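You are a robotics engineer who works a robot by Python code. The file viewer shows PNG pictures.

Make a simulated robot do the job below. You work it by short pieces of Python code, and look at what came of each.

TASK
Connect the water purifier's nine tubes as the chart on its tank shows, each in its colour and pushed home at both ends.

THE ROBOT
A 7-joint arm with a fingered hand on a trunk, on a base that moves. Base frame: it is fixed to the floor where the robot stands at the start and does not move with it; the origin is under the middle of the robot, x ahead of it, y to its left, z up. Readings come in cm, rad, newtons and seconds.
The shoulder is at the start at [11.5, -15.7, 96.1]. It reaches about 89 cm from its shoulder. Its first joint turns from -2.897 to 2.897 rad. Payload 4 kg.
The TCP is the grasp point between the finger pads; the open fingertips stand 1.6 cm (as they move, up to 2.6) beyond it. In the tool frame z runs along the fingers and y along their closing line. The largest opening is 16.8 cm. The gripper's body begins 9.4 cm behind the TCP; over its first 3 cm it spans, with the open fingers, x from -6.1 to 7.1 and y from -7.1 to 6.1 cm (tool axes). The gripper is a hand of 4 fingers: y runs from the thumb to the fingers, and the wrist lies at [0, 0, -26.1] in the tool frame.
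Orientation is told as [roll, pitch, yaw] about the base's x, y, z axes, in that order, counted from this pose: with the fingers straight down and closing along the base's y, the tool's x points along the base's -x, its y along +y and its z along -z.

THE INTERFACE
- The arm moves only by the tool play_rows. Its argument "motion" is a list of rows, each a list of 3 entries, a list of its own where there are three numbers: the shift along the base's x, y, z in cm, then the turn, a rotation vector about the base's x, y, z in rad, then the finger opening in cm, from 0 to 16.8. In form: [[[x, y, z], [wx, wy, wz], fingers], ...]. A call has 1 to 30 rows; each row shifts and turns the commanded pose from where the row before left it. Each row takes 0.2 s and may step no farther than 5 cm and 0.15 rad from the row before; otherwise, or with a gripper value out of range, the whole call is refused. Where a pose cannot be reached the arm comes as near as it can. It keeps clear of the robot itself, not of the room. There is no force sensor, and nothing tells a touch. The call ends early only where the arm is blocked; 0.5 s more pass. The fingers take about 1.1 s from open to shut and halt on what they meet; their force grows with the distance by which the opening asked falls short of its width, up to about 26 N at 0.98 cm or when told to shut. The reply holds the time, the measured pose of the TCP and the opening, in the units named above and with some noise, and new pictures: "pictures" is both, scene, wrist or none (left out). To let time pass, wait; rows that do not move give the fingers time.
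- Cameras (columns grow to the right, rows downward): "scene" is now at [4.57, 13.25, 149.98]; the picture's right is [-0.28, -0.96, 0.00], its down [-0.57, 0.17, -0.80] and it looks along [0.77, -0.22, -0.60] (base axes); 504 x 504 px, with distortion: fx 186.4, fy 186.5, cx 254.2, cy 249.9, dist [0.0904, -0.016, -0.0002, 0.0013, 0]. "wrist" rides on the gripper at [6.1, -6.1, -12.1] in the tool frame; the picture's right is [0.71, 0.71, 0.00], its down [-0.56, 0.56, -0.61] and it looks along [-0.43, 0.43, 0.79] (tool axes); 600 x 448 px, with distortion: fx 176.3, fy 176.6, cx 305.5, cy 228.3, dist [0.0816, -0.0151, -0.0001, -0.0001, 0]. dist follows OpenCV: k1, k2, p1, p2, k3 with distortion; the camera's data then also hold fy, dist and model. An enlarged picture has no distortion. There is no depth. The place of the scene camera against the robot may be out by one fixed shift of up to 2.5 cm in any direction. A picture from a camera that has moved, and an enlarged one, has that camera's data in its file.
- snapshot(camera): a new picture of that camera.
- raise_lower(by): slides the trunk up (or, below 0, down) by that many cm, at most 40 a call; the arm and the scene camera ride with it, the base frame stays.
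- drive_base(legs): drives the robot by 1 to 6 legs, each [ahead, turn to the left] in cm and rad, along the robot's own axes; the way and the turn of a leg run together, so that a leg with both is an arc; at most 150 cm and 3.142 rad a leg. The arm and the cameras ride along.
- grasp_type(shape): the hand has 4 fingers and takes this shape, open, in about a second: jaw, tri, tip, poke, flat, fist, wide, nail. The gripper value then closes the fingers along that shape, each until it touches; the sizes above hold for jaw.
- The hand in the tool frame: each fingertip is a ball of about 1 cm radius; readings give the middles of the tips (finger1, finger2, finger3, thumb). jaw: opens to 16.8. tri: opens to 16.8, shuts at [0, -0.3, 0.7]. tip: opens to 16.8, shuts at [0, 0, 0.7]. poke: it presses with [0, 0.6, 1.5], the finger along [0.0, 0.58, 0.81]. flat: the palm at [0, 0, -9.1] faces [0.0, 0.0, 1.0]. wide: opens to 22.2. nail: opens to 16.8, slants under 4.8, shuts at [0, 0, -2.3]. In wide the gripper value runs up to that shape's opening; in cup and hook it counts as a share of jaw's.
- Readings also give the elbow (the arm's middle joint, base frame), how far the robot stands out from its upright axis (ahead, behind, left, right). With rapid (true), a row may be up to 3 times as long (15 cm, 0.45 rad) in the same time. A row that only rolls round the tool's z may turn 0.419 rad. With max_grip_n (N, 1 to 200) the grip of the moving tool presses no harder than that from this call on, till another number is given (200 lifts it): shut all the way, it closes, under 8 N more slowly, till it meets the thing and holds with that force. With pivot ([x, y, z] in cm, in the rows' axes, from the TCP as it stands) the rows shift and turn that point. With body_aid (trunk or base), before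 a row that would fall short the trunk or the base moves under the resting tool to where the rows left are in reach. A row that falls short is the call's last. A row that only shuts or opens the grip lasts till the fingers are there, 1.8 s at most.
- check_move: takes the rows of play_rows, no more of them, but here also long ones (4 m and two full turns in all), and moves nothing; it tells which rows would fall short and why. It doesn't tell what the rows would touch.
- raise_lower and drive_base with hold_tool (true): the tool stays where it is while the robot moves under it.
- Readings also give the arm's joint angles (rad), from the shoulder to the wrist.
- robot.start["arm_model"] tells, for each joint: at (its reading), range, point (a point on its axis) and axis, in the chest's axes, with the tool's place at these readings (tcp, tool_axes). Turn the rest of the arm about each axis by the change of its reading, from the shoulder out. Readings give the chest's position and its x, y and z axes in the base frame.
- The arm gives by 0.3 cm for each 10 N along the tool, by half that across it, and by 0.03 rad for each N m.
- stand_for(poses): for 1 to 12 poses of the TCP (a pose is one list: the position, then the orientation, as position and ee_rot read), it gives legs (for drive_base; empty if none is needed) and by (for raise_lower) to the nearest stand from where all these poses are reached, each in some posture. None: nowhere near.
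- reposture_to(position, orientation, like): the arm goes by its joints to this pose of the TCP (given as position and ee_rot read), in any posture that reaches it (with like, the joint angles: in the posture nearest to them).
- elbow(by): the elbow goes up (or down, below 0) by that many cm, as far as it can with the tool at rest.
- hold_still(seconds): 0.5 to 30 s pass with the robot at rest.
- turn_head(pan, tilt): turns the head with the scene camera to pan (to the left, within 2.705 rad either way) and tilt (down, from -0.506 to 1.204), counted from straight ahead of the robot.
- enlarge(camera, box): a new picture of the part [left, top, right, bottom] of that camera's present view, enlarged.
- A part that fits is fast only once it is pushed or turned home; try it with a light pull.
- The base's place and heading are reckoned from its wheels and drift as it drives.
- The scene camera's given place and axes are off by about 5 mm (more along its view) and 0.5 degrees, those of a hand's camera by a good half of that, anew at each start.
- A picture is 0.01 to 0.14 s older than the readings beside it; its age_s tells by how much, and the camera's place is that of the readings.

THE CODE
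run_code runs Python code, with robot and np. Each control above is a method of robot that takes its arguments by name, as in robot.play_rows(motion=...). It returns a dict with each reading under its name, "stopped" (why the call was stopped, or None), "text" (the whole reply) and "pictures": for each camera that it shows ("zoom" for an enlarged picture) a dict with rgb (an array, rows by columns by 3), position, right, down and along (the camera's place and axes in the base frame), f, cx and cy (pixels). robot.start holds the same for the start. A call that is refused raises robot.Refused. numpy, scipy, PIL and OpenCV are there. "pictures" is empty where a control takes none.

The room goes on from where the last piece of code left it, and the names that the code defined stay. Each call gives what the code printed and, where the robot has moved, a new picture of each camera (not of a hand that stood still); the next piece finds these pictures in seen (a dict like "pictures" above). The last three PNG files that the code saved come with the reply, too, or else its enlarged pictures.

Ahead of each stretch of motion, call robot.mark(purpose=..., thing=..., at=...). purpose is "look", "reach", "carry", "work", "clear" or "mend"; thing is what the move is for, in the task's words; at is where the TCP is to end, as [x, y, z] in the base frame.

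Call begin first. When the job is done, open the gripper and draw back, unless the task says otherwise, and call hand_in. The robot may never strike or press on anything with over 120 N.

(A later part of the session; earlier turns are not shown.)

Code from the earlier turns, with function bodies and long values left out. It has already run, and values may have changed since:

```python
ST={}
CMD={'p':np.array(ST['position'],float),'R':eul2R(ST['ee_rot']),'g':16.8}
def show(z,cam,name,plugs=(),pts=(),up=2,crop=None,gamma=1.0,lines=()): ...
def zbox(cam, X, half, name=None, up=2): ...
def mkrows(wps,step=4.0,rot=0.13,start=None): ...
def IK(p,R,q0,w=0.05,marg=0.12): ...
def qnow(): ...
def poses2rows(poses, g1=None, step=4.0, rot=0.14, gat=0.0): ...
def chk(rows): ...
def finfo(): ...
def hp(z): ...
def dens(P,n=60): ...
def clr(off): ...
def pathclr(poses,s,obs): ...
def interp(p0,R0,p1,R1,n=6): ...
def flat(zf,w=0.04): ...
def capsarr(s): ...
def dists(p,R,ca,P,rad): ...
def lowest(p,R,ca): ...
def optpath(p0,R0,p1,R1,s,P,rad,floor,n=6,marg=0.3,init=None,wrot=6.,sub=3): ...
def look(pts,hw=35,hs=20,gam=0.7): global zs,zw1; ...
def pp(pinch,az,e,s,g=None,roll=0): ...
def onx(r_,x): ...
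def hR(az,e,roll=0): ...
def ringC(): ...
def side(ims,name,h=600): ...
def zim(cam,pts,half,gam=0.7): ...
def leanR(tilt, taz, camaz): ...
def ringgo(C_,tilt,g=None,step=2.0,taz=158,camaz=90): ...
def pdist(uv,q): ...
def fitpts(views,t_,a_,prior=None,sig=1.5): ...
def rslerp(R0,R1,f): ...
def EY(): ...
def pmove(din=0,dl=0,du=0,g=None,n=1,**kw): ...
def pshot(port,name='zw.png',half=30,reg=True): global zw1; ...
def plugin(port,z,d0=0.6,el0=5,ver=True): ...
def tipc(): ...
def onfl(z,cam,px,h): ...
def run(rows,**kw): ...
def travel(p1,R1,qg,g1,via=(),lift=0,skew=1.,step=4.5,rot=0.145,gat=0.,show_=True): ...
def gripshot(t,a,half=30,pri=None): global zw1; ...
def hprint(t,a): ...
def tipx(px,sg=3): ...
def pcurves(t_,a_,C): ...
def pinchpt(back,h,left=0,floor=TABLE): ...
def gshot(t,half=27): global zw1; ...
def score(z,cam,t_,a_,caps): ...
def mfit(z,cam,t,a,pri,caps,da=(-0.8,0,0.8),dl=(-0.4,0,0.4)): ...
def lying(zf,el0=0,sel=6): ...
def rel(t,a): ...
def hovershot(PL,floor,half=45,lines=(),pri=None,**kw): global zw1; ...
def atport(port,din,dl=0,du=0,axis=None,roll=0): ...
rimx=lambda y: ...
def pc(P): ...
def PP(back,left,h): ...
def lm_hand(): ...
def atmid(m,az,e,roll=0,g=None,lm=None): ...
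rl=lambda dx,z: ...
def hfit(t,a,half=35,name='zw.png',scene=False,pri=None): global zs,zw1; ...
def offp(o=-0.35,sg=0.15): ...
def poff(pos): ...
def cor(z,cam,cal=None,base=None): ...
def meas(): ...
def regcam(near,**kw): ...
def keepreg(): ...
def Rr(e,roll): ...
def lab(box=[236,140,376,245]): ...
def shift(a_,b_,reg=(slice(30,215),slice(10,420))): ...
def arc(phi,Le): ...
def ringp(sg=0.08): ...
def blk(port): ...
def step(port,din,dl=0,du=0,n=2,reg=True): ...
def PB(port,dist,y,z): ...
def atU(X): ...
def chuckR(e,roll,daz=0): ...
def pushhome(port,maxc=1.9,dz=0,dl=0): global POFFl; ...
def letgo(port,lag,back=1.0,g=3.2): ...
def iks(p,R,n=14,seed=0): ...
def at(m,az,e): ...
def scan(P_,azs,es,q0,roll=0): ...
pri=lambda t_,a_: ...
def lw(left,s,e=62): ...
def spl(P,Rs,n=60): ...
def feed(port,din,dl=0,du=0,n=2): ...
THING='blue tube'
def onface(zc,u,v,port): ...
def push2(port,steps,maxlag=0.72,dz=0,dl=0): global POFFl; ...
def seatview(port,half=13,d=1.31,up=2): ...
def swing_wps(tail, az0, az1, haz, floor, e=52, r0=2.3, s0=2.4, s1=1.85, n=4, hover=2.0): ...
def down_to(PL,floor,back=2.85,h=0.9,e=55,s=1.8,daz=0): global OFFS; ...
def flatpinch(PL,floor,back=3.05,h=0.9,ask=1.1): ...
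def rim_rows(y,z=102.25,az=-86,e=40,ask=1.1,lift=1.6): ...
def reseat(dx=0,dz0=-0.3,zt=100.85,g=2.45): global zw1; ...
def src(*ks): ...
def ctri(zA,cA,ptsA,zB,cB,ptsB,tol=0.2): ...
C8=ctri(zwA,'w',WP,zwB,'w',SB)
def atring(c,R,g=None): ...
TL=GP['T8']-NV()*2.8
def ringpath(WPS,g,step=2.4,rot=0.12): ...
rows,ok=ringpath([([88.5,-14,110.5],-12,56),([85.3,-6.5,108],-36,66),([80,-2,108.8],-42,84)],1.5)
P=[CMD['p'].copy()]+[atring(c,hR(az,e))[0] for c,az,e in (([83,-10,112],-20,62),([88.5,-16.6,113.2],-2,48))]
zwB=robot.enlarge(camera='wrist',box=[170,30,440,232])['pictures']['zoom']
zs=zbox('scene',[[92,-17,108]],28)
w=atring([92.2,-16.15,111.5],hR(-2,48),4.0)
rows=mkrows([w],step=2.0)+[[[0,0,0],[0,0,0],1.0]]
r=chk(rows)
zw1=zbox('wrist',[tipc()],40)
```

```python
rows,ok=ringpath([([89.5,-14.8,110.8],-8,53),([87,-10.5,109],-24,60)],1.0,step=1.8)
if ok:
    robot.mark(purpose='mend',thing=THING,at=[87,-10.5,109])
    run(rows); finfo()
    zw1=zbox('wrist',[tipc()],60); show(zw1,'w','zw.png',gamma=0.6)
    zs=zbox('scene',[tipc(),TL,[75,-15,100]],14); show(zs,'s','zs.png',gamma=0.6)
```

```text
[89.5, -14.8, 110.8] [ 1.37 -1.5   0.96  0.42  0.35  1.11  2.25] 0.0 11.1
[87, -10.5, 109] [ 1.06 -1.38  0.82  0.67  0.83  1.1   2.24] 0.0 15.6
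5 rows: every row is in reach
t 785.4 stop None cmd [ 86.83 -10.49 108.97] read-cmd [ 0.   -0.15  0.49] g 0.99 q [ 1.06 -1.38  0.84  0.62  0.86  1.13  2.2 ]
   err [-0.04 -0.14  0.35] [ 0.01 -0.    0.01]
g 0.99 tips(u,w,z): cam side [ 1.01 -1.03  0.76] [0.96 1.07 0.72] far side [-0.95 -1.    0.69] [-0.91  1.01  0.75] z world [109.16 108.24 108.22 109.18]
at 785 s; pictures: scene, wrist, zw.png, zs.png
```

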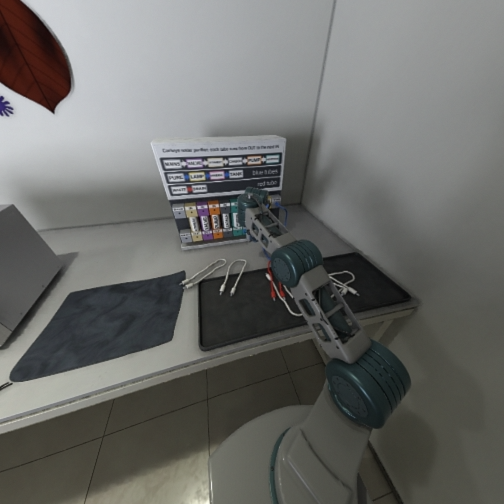

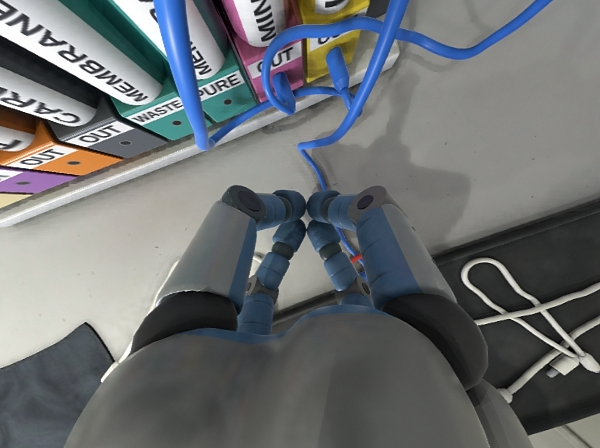

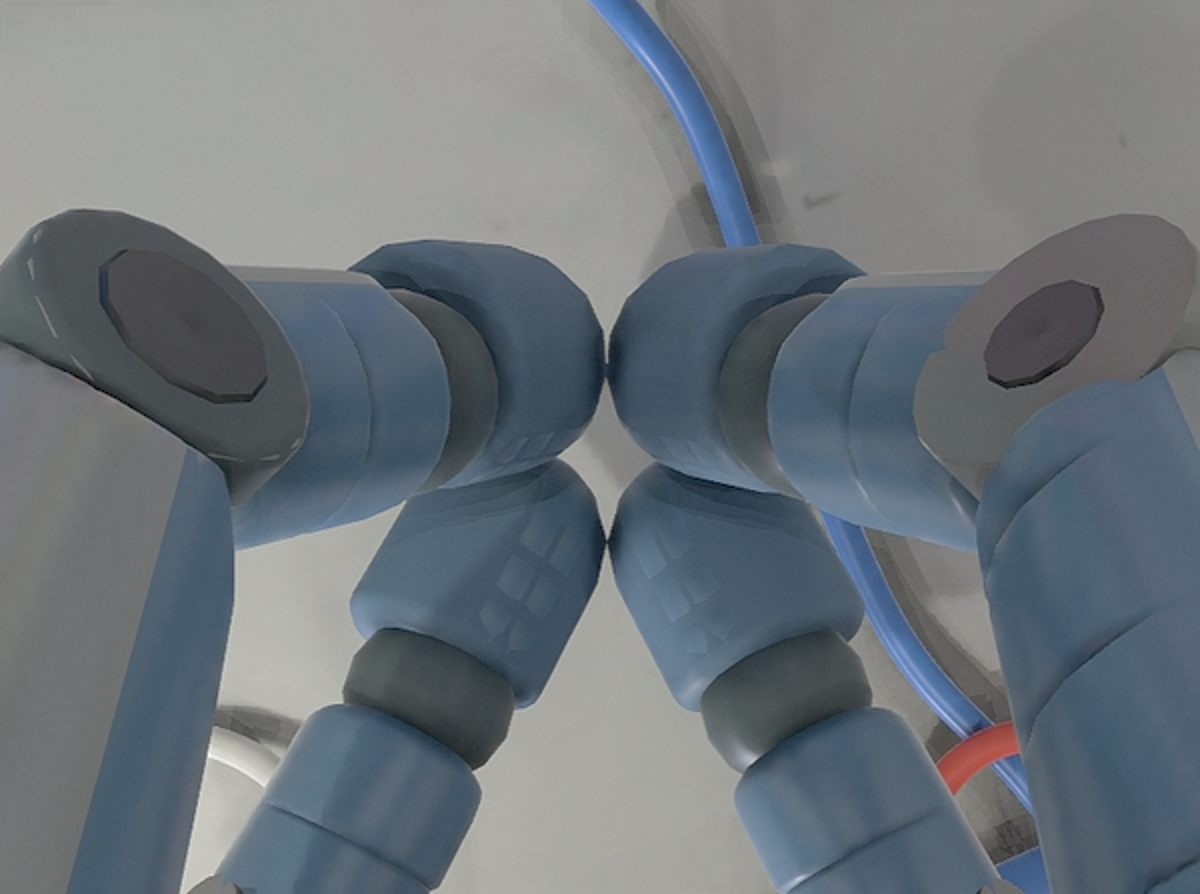

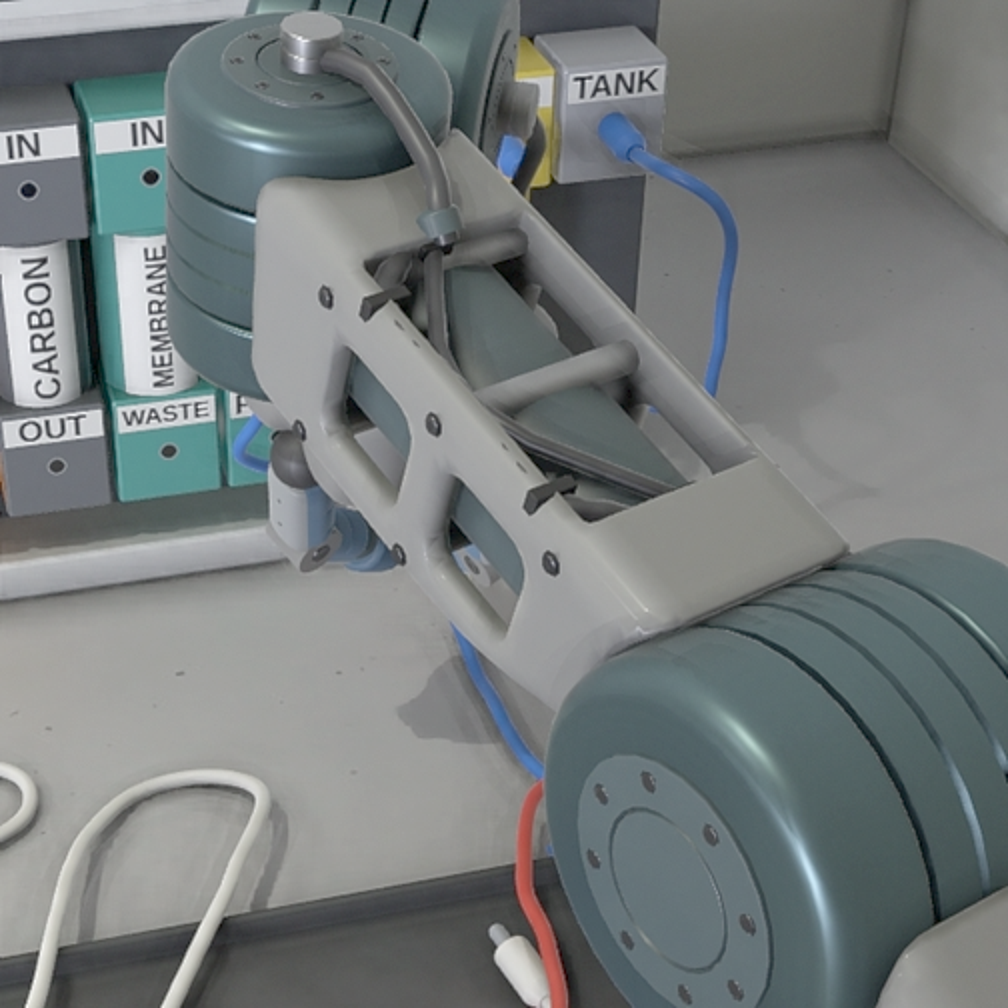

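```python
def reach(P_,azs,es,roll=0,n=6):
    for az in azs:
        o=[]
        for e in es:
            qs=iks(np.array(P_,float),hR(az,e,roll),n=n); o.append('e%d:%s'%(e,np.round(qs[0],1).tolist() if qs else 'x'))
        print(P_,'az',az,' '.join(o))
reach([80,-22,101.5],(70,90,110),(42,))
reach([74.8,-3,102],(88,),(36,42))
reach([74.2,-25,102],(88,),(36,42))
print(ST['chest position'],ST['trunk travel left (down, up)'])
zwC=robot.enlarge(camera='wrist',box=[250,0,550,224])['pictures']['zoom']; show(zwC,'w','zw.png',gamma=0.7,lines=[C8])
```

```text
[80, -22, 101.5] az 70 e42:x
[80, -22, 101.5] az 90 e42:x
[80, -22, 101.5] az 110 e42:x
[74.8, -3, 102] az 88 e36:x e42:x
[74.2, -25, 102] az 88 e36:x e42:x
[13.95, 0.01, 110.71] [-59.1, -0.1]
at 785 s; pictures: zw.png
```

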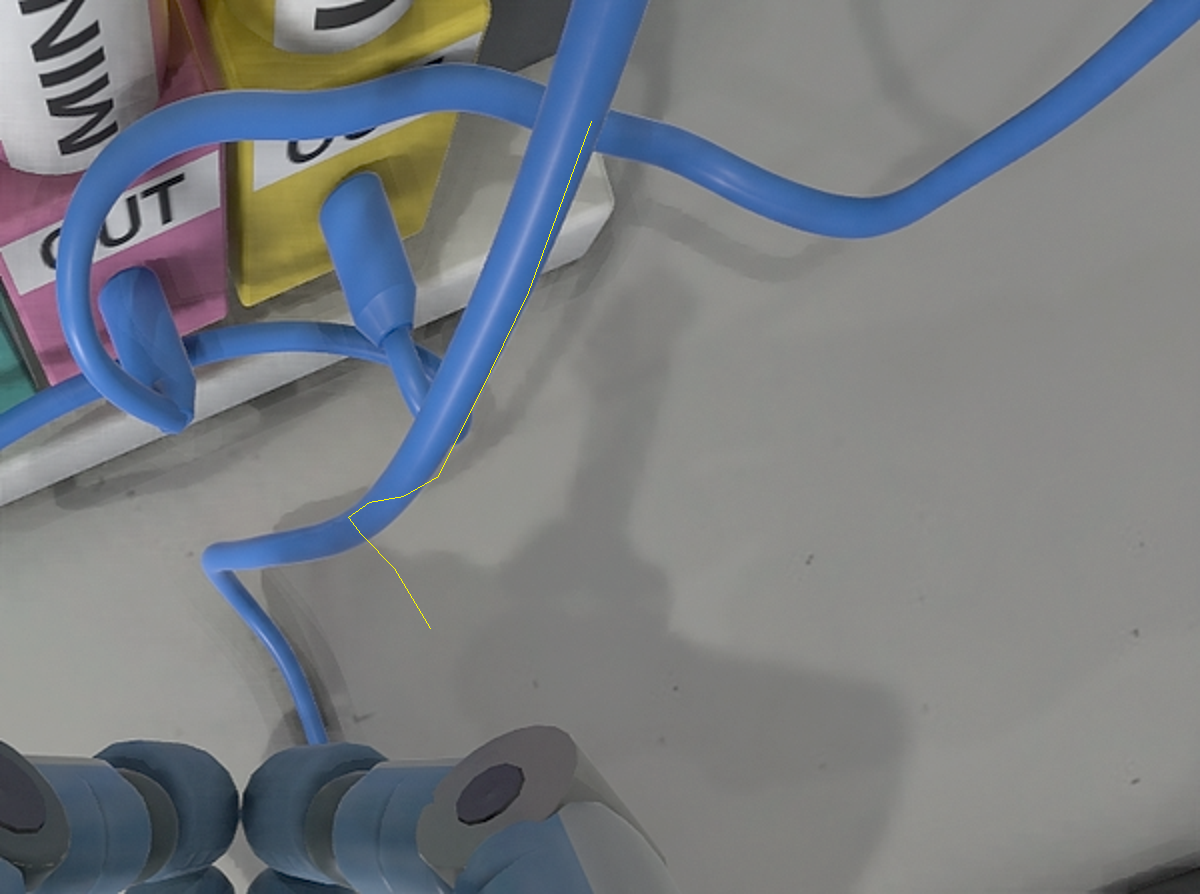

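```python
OFFS=np.array([0.03,0.1,0.5])
WPS=[([87.2,-14.5,112],-10,42),([89.5,-16.0,113.3],-2,28),([95,-16.2,112.6],-2,25)]
P=[CMD['p'].copy()]+[atring(c,hR(az,e))[0] for c,az,e in WPS]; Rs=[CMD['R']]+[hR(az,e) for c,az,e in WPS]
rows=poses2rows(spl(P,Rs),5.0,step=2.8,rot=0.14)+[[[0,0,0],[0,0,0],1.4]]
r=chk(rows)
if 'every row' in r['text']:
    robot.mark(purpose='mend',thing=THING,at=P[-1].tolist()); run(rows)
    regcam('T7'); print(tipc()); finfo()
    zw1=zbox('wrist',[tipc()],90); show(zw1,'w','zw.png',gamma=0.6)
```

```text
8 rows: every row is in reach
t 788.4 stop None cmd [ 94.41 -16.28 112.36] read-cmd [-0.1  -0.07  0.68] g 1.67 q [ 1.75 -1.77  1.16  0.32  0.04  0.53  2.35]
   err [-0.09  0.02  0.63] [0.   0.   0.01]
reg ['T5', 'B4', 'B3', 'B2', 'B1'] [ 0.05 -0.08 -0.02] sd [0.04 0.05 0.04] rms 0.53
[ 94.68 -16.34 112.81]
g 1.67 tips(u,w,z): cam side [ 0.85 -0.93  0.28] [0.84 0.91 0.39] far side [-0.88 -0.82  0.3 ] [-0.89  0.86  0.44] z world [113.62 112.05 111.98 113.57]
at 788 s; pictures: scene, wrist, zw.png
```

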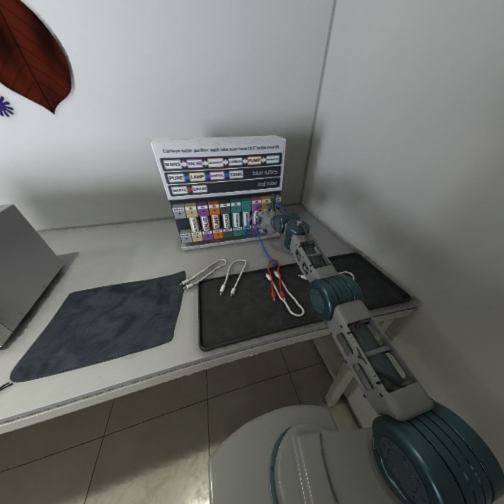

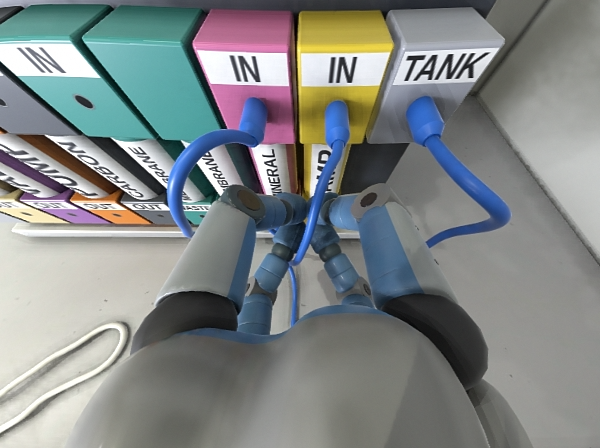

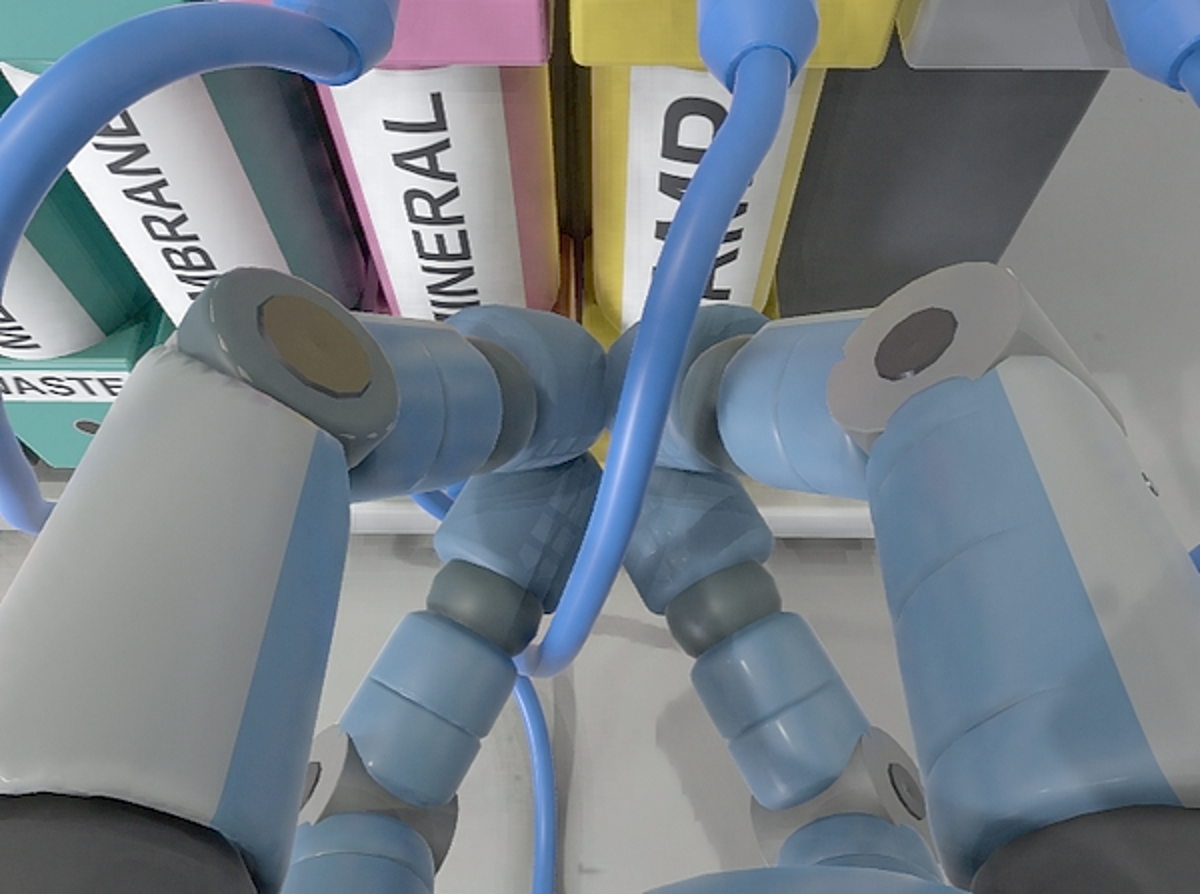

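```python
rows,ok=ringpath([([92,-20.8,111.3],-30,27),([88.6,-28.3,108.6],-55,30),([85,-36.7,107.6],-68,30)],1.2,step=2.2,rot=0.13)
if ok:
    robot.mark(purpose='mend',thing=THING,at=[85,-36,108])
    run(rows); finfo()
    zs=zbox('scene',[tipc(),TL,[75,-15,100]],14); show(zs,'s','zs.png',gamma=0.6)
```

```text
[92, -20.8, 111.3] [ 1.56 -1.81  1.13  0.42  0.78  0.48  2.34] 0.0 9.2
[88.6, -28.3, 108.6] [ 1.19 -1.46  1.12  0.5   1.2   0.51  2.41] 0.0 16.4
[85, -36.7, 107.6] [ 1.08 -1.21  1.01  0.77  1.21  0.46  2.58] 0.0 24.4
12 rows: every row is in reach
t 791.3 stop None cmd [ 84.77 -36.3  107.41] read-cmd [-0.11 -0.07  0.57] g 1.05 q [ 1.14 -1.28  1.14  0.48  1.3   0.51  2.4 ]
   err [-0.33 -0.15  0.66] [-0.    0.    0.01]
g 1.05 tips(u,w,z): cam side [ 1.05 -1.07  0.65] [0.87 0.84 0.61] far side [-1.11 -1.18  0.68] [-1.08  1.11  0.68] z world [108.7  106.81 106.83 108.56]
at 792 s; pictures: scene, wrist, zs.png
```

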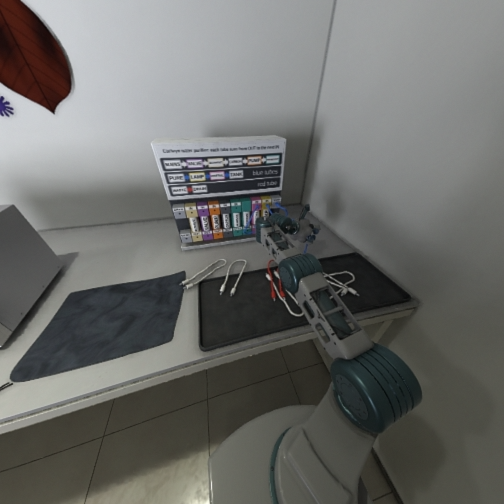

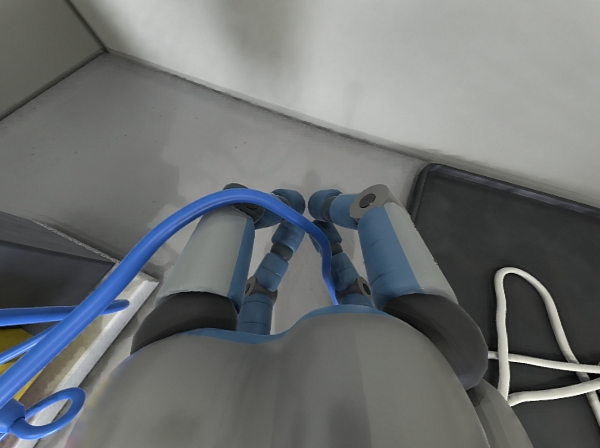

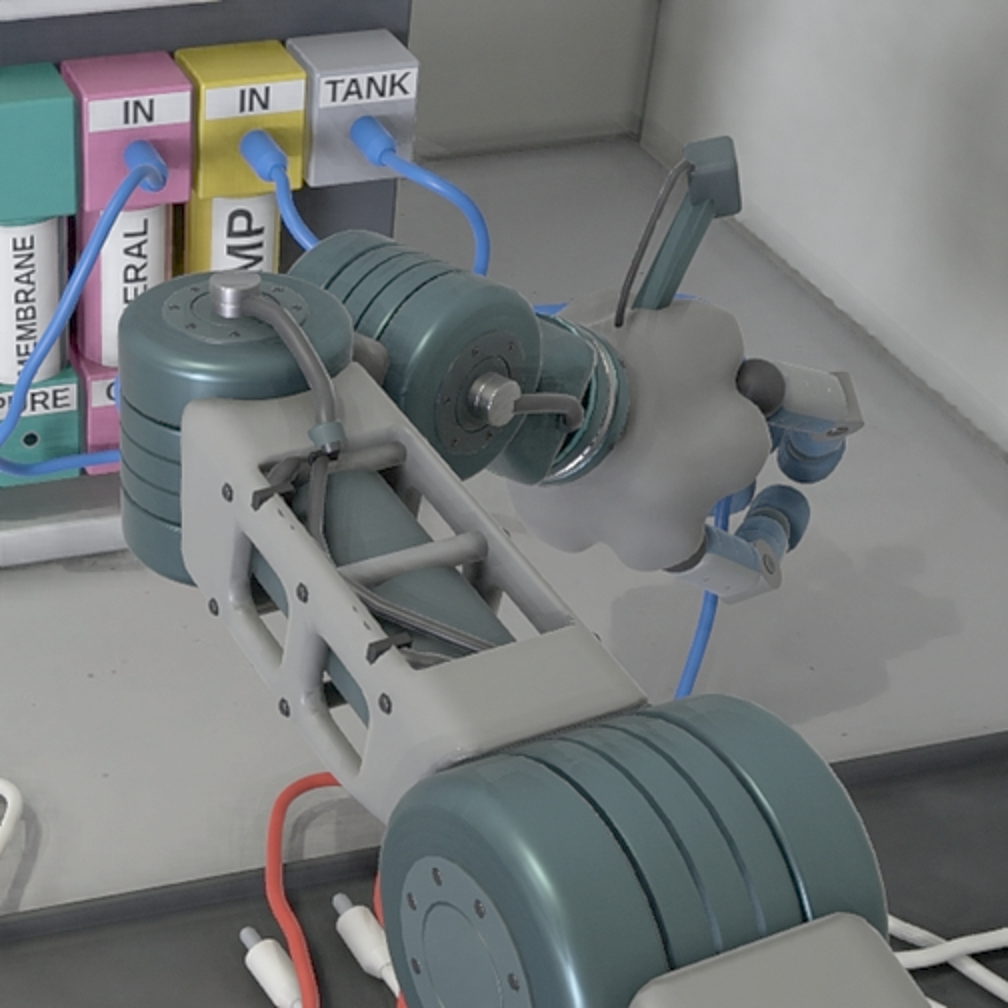

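```python
rows,ok=ringpath([([84.2,-40,109.3],-70,30),([83.5,-43,111],-72,30)],1.2,step=2.0,rot=0.13)
if ok:
    robot.mark(purpose='mend',thing=THING,at=[83.5,-43,111])
    run(rows); finfo()
    zs=zbox('scene',[tipc(),[80,-32,100]],22); show(zs,'s','zs.png',gamma=0.6)
    zw1=zbox('wrist',[tipc()+[-1,3,-3]],80); show(zw1,'w','zw.png',gamma=0.6)
```

```text
[84.2, -40, 109.3] [ 1.06 -1.13  0.99  0.73  1.21  0.47  2.52] 0.0 26.7
[83.5, -43, 111] [ 1.01 -1.01  0.96  0.73  1.2   0.49  2.48] 0.0 28.9
4 rows: every row is in reach
t 793.4 stop None cmd [ 83.3  -42.59 110.81] read-cmd [0.18 0.12 0.55] g 1.01 q [ 1.05 -1.07  1.07  0.48  1.27  0.52  2.33]
   err [0.28 0.08 0.62] [-0.01  0.    0.01]
g 1.01 tips(u,w,z): cam side [ 1.05 -1.07  0.65] [1.07 1.11 0.75] far side [-1.11 -1.18  0.68] [-1.08  1.11  0.68] z world [112.02 110.13 110.14 111.98]
at 795 s; pictures: scene, wrist, zs.png, zw.png
```

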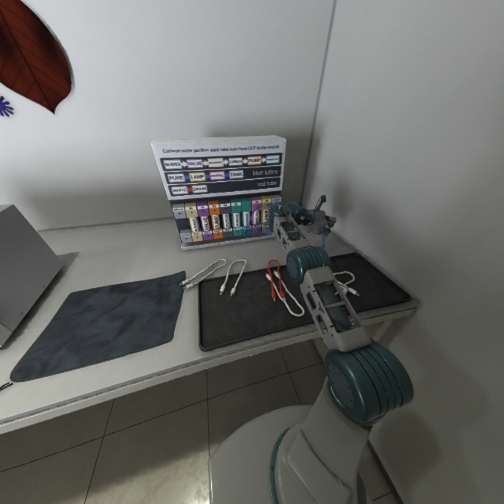

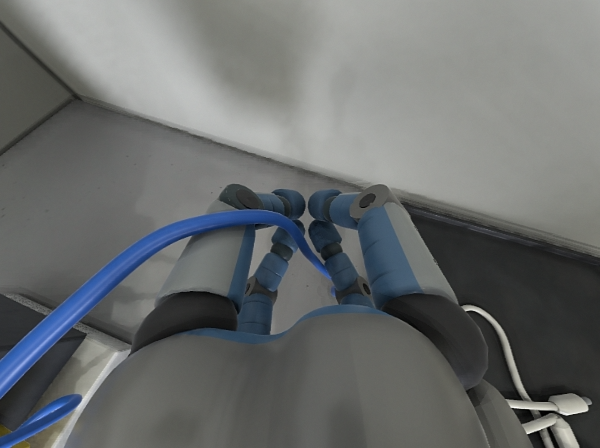

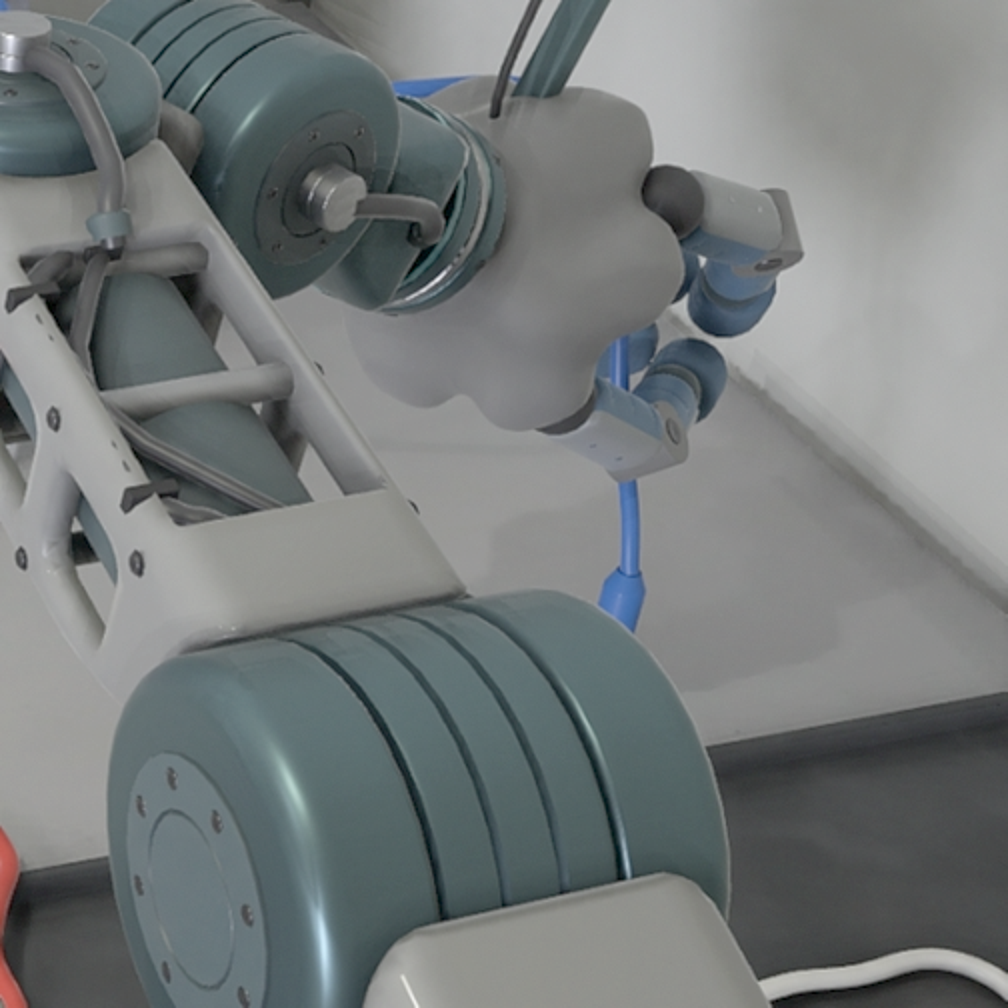

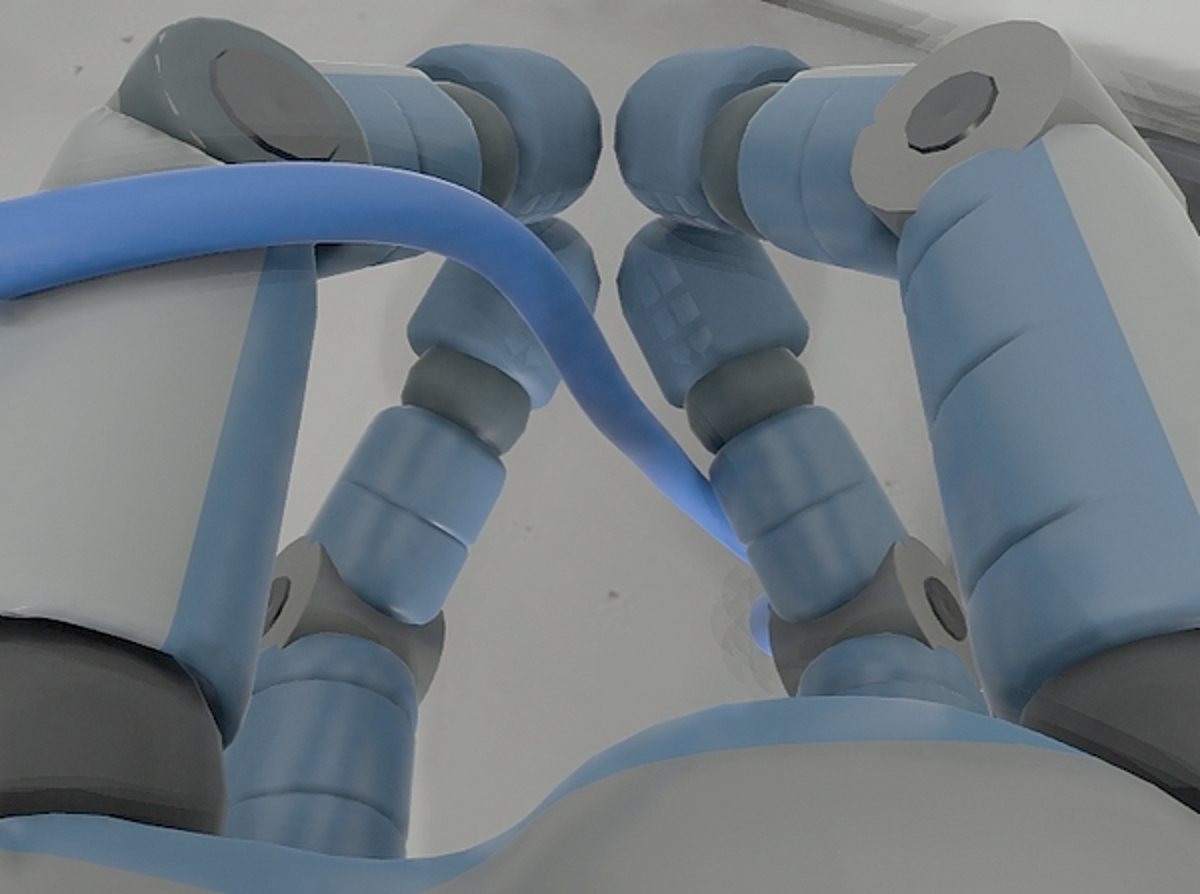

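```python
WPS=[([83.6,-43.6,112.2],-72,30),([83.7,-42,110.2],-73,30),([83.8,-39,107.7],-74,31),([84.3,-34,105.2],-77,35),([85,-28.5,104.8],-80,45)]
P=[CMD['p'].copy()]+[atring(c,hR(az,e))[0] for c,az,e in WPS]; Rs=[CMD['R']]+[hR(az,e) for c,az,e in WPS]
rows=mkrows([(P[1],Rs[1],1.2)],step=1.5)
CM=dict(CMD); rows+=poses2rows(spl(P[1:],Rs[1:]),6.0,step=1.7,rot=0.12,gat=0.5)
r=chk(rows)
if 'every row' in r['text']:
    robot.mark(purpose='mend',thing=THING,at=P[-1].tolist()); run(rows)
    zs=zbox('scene',[tipc(),[80,-42,100]],22); show(zs,'s','zs.png',gamma=0.6)
    zw1=zbox('wrist',[[82,-38,100]],80); show(zw1,'w','zw.png',gamma=0.6)
```

```text
12 rows: every row is in reach
t 798.4 stop None cmd [ 84.89 -28.17 104.74] read-cmd [-0.19  0.08  0.4 ] g 5.98 q [ 0.49 -0.6   0.94  0.78  1.36  0.76  2.56]
   err [-0.16  0.09  0.44] [ 0.   -0.01  0.  ]
at 799 s; pictures: scene, wrist, zs.png, zw.png
```

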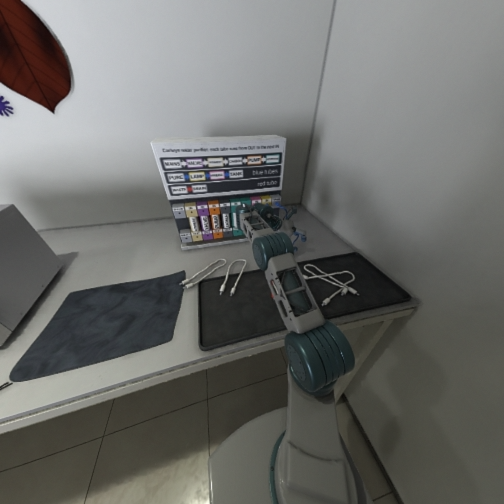

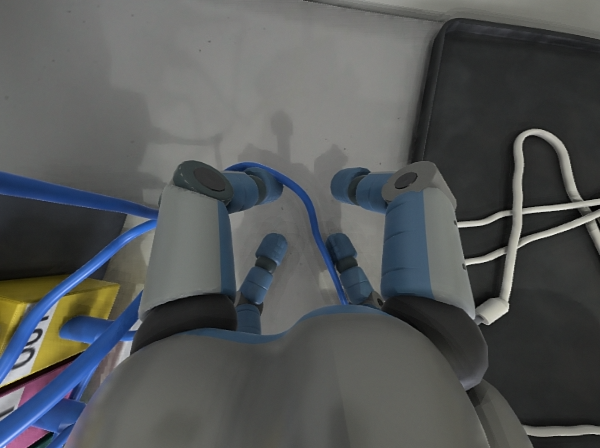

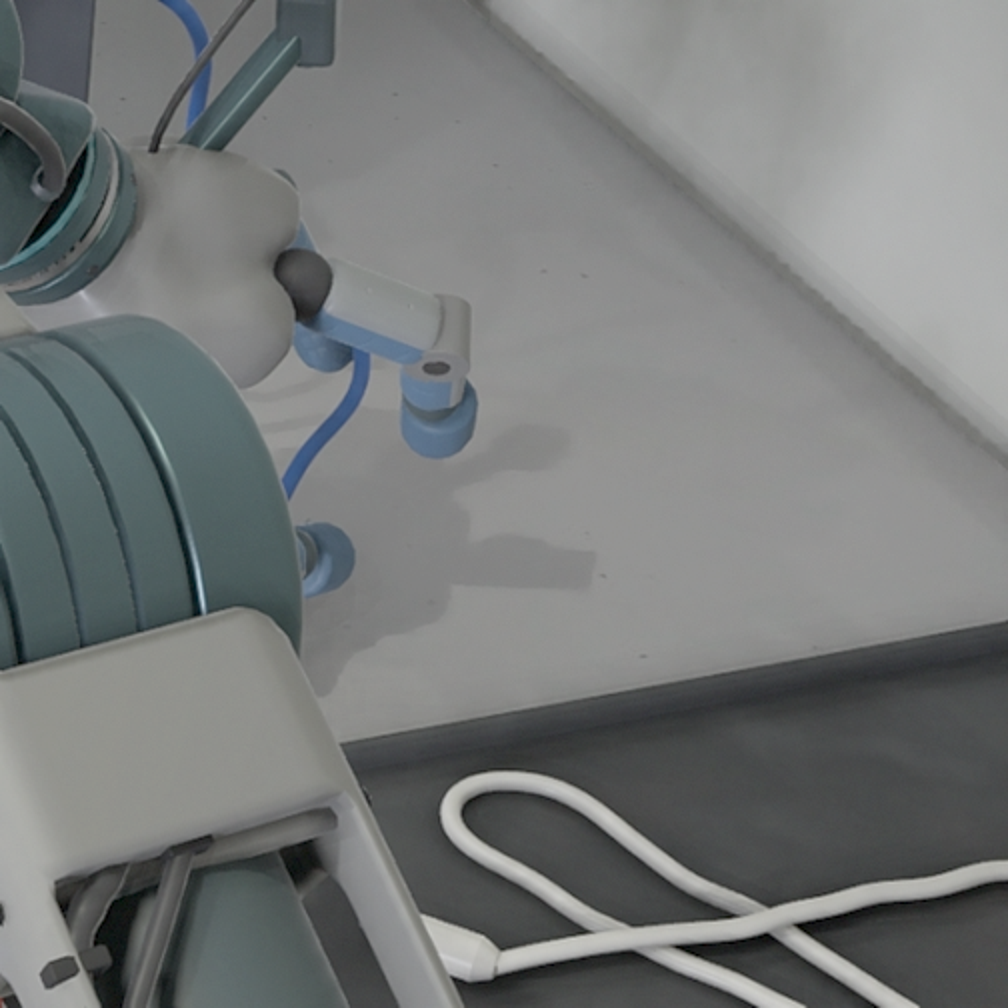

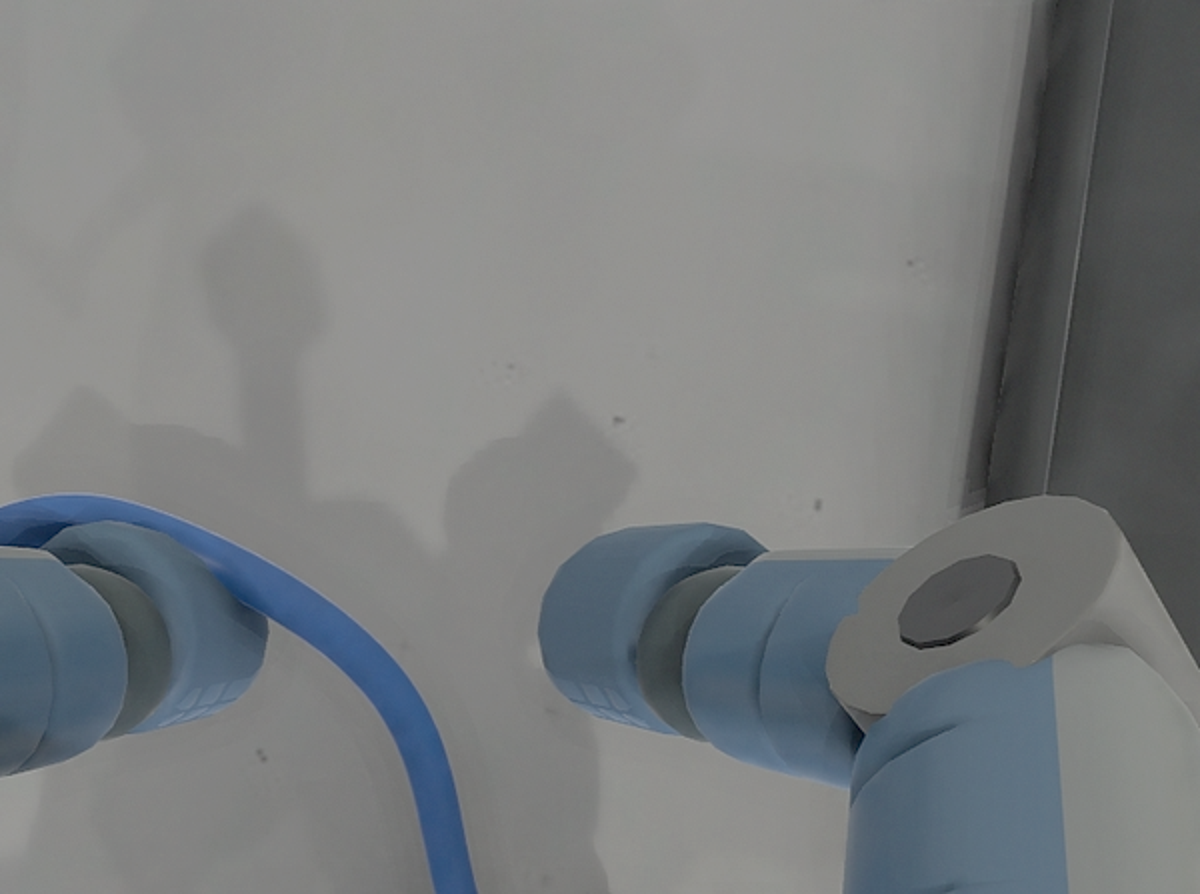

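```python
WPS=[([85,-25.5,106.5],-80,48),([83,-21,109],-82,48),([81.5,-18,110],-84,46)]
P=[CMD['p'].copy()]+[atring(c,hR(az,e))[0] for c,az,e in WPS]; Rs=[CMD['R']]+[hR(az,e) for c,az,e in WPS]
rows=poses2rows(spl(P,Rs),6.0,step=2.2,rot=0.12)
r=chk(rows)
if 'every row' in r['text']:
    robot.mark(purpose='mend',thing=THING,at=P[-1].tolist()); run(rows)
    zw1=zbox('wrist',[[80,-22,100]],80); show(zw1,'w','zw.png',gamma=0.6)
```

```text
6 rows: every row is in reach
t 800.4 stop None cmd [ 81.42 -17.67 109.95] read-cmd [-0.1   0.15  0.53] g 5.99 q [-0.23  0.13  0.74  0.91  1.46  0.8   2.48]
   err [-0.08  0.01  0.43] [ 0.   -0.    0.01]
at 800 s; pictures: scene, wrist, zw.png
```

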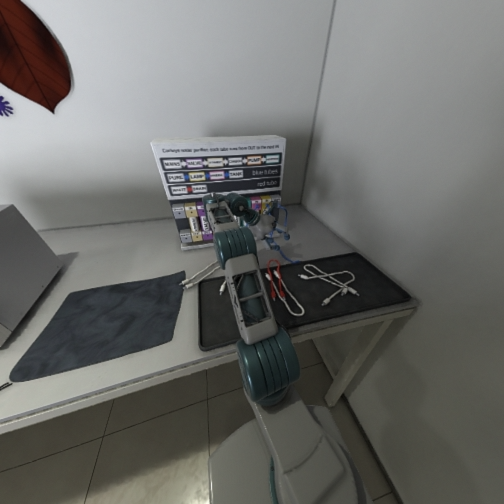

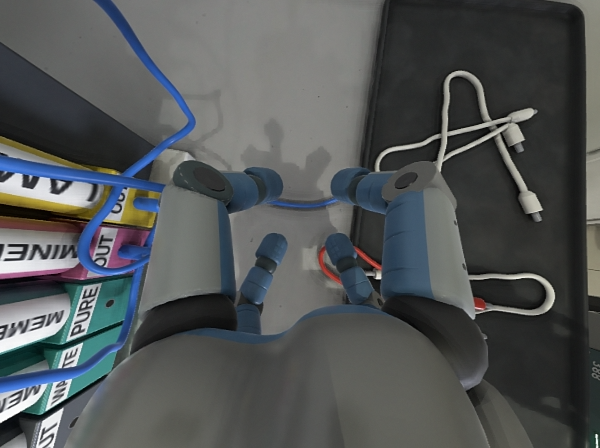

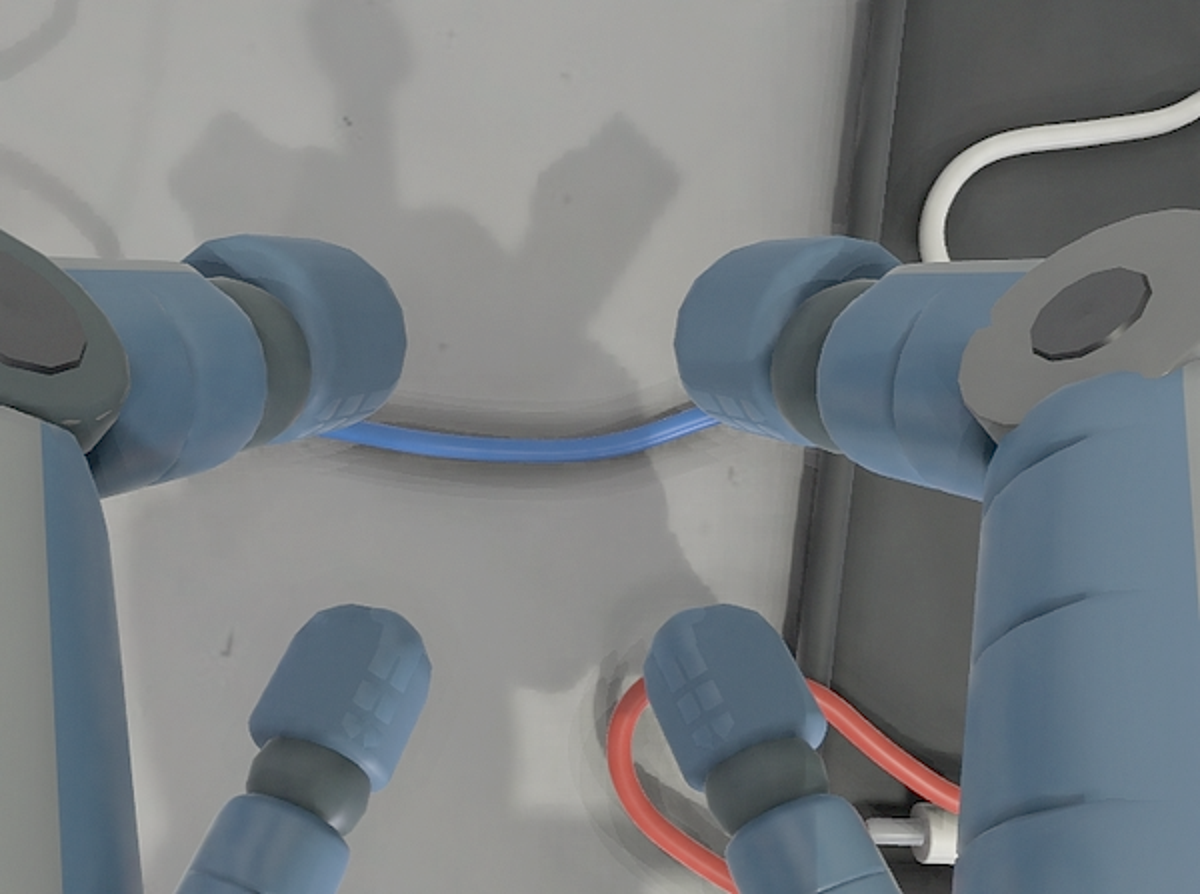

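```python
zs=zbox('scene',[[77,-25,99.8]],17); show(zs,'s','zs.png',gamma=0.7)
print(onfl(zw1,'w',[(330,432),(520,450),(715,412)],99.43))
```

```text
[[ 87.18 -21.56  99.43]
 [ 82.22 -21.66  99.43]
 [ 77.3  -23.25  99.43]]
at 800 s; pictures: zs.png
```

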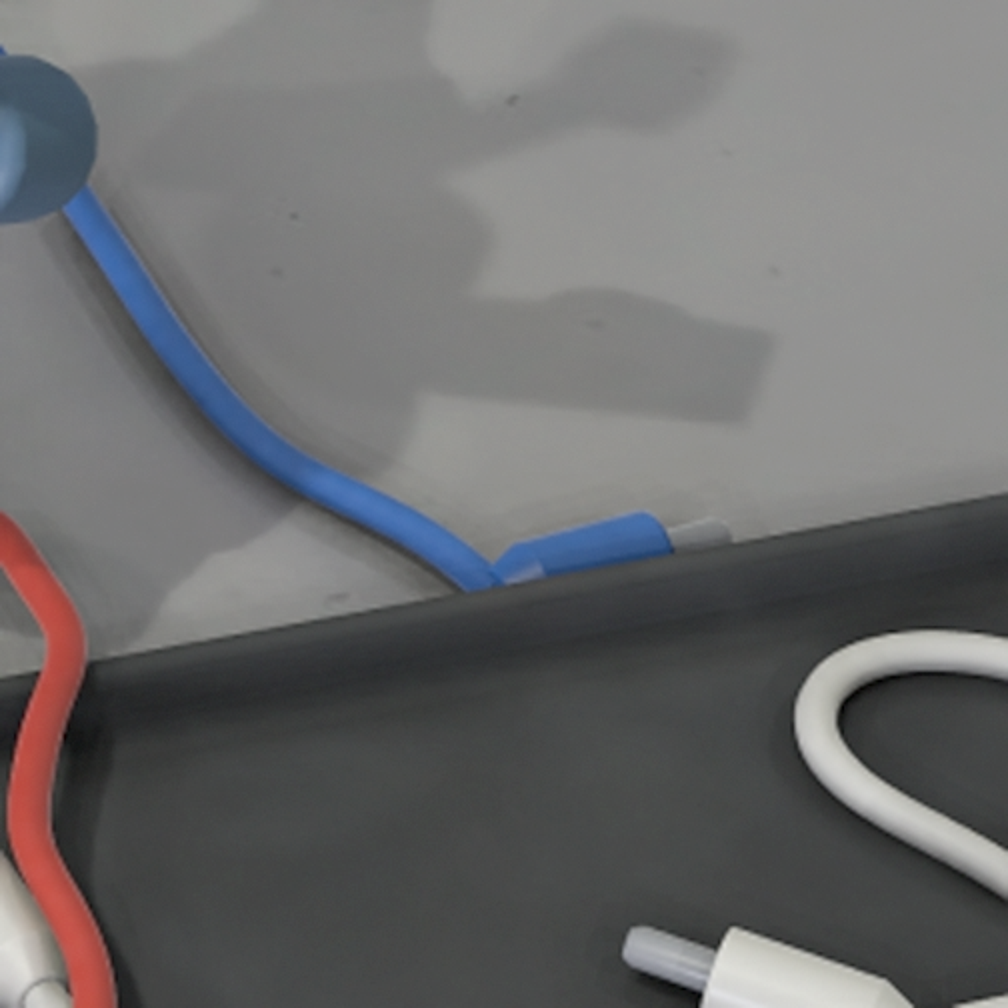

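```python
zs=zbox('scene',[[92,-22,109]],30); show(zs,'s','zs.png',gamma=0.7,lines=[C8])
zwC=robot.enlarge(camera='wrist',box=[0,60,330,306])['pictures']['zoom']; show(zwC,'w','zw.png',gamma=0.7,lines=[C8])
for c in ([80,-46,105],[77,-44,105],[74,-41,106]):
    reach(c,(-72,-85),(55,65,75),n=4)
```

```text
[80, -46, 105] az -72 e55:[0.2, 0.4, 0.8, 0.9, 0.6, 0.8, 2.5] e65:x e75:x
[80, -46, 105] az -85 e55:x e65:x e75:x
[77, -44, 105] az -72 e55:[0.1, 0.5, 0.6, 1.2, 0.5, 0.7, 2.6] e65:[0.2, 0.4, 0.8, 0.9, 0.6, 1.1, 2.5] e75:x
[77, -44, 105] az -85 e55:[0.1, 0.4, 0.8, 0.9, 0.8, 0.9, 2.5] e65:x e75:x
[74, -41, 106] az -72 e55:[0.0, 0.5, 0.4, 1.5, 0.5, 0.7, 2.6] e65:[0.3, 0.3, 0.5, 1.3, 0.5, 0.9, 2.6] e75:[0.2, 0.4, 0.9, 0.6, 1.0, 1.4, 2.1]
[74, -41, 106] az -85 e55:[-0.0, 0.5, 0.6, 1.2, 0.7, 0.8, 2.6] e65:[-0.0, 0.6, 0.8, 0.8, 0.9, 1.1, 2.4] e75:[-0.0, -2.3, -1.3, 0.2, 0.5, -1.9, 0.4]
at 800 s; pictures: zs.png, zw.png
```

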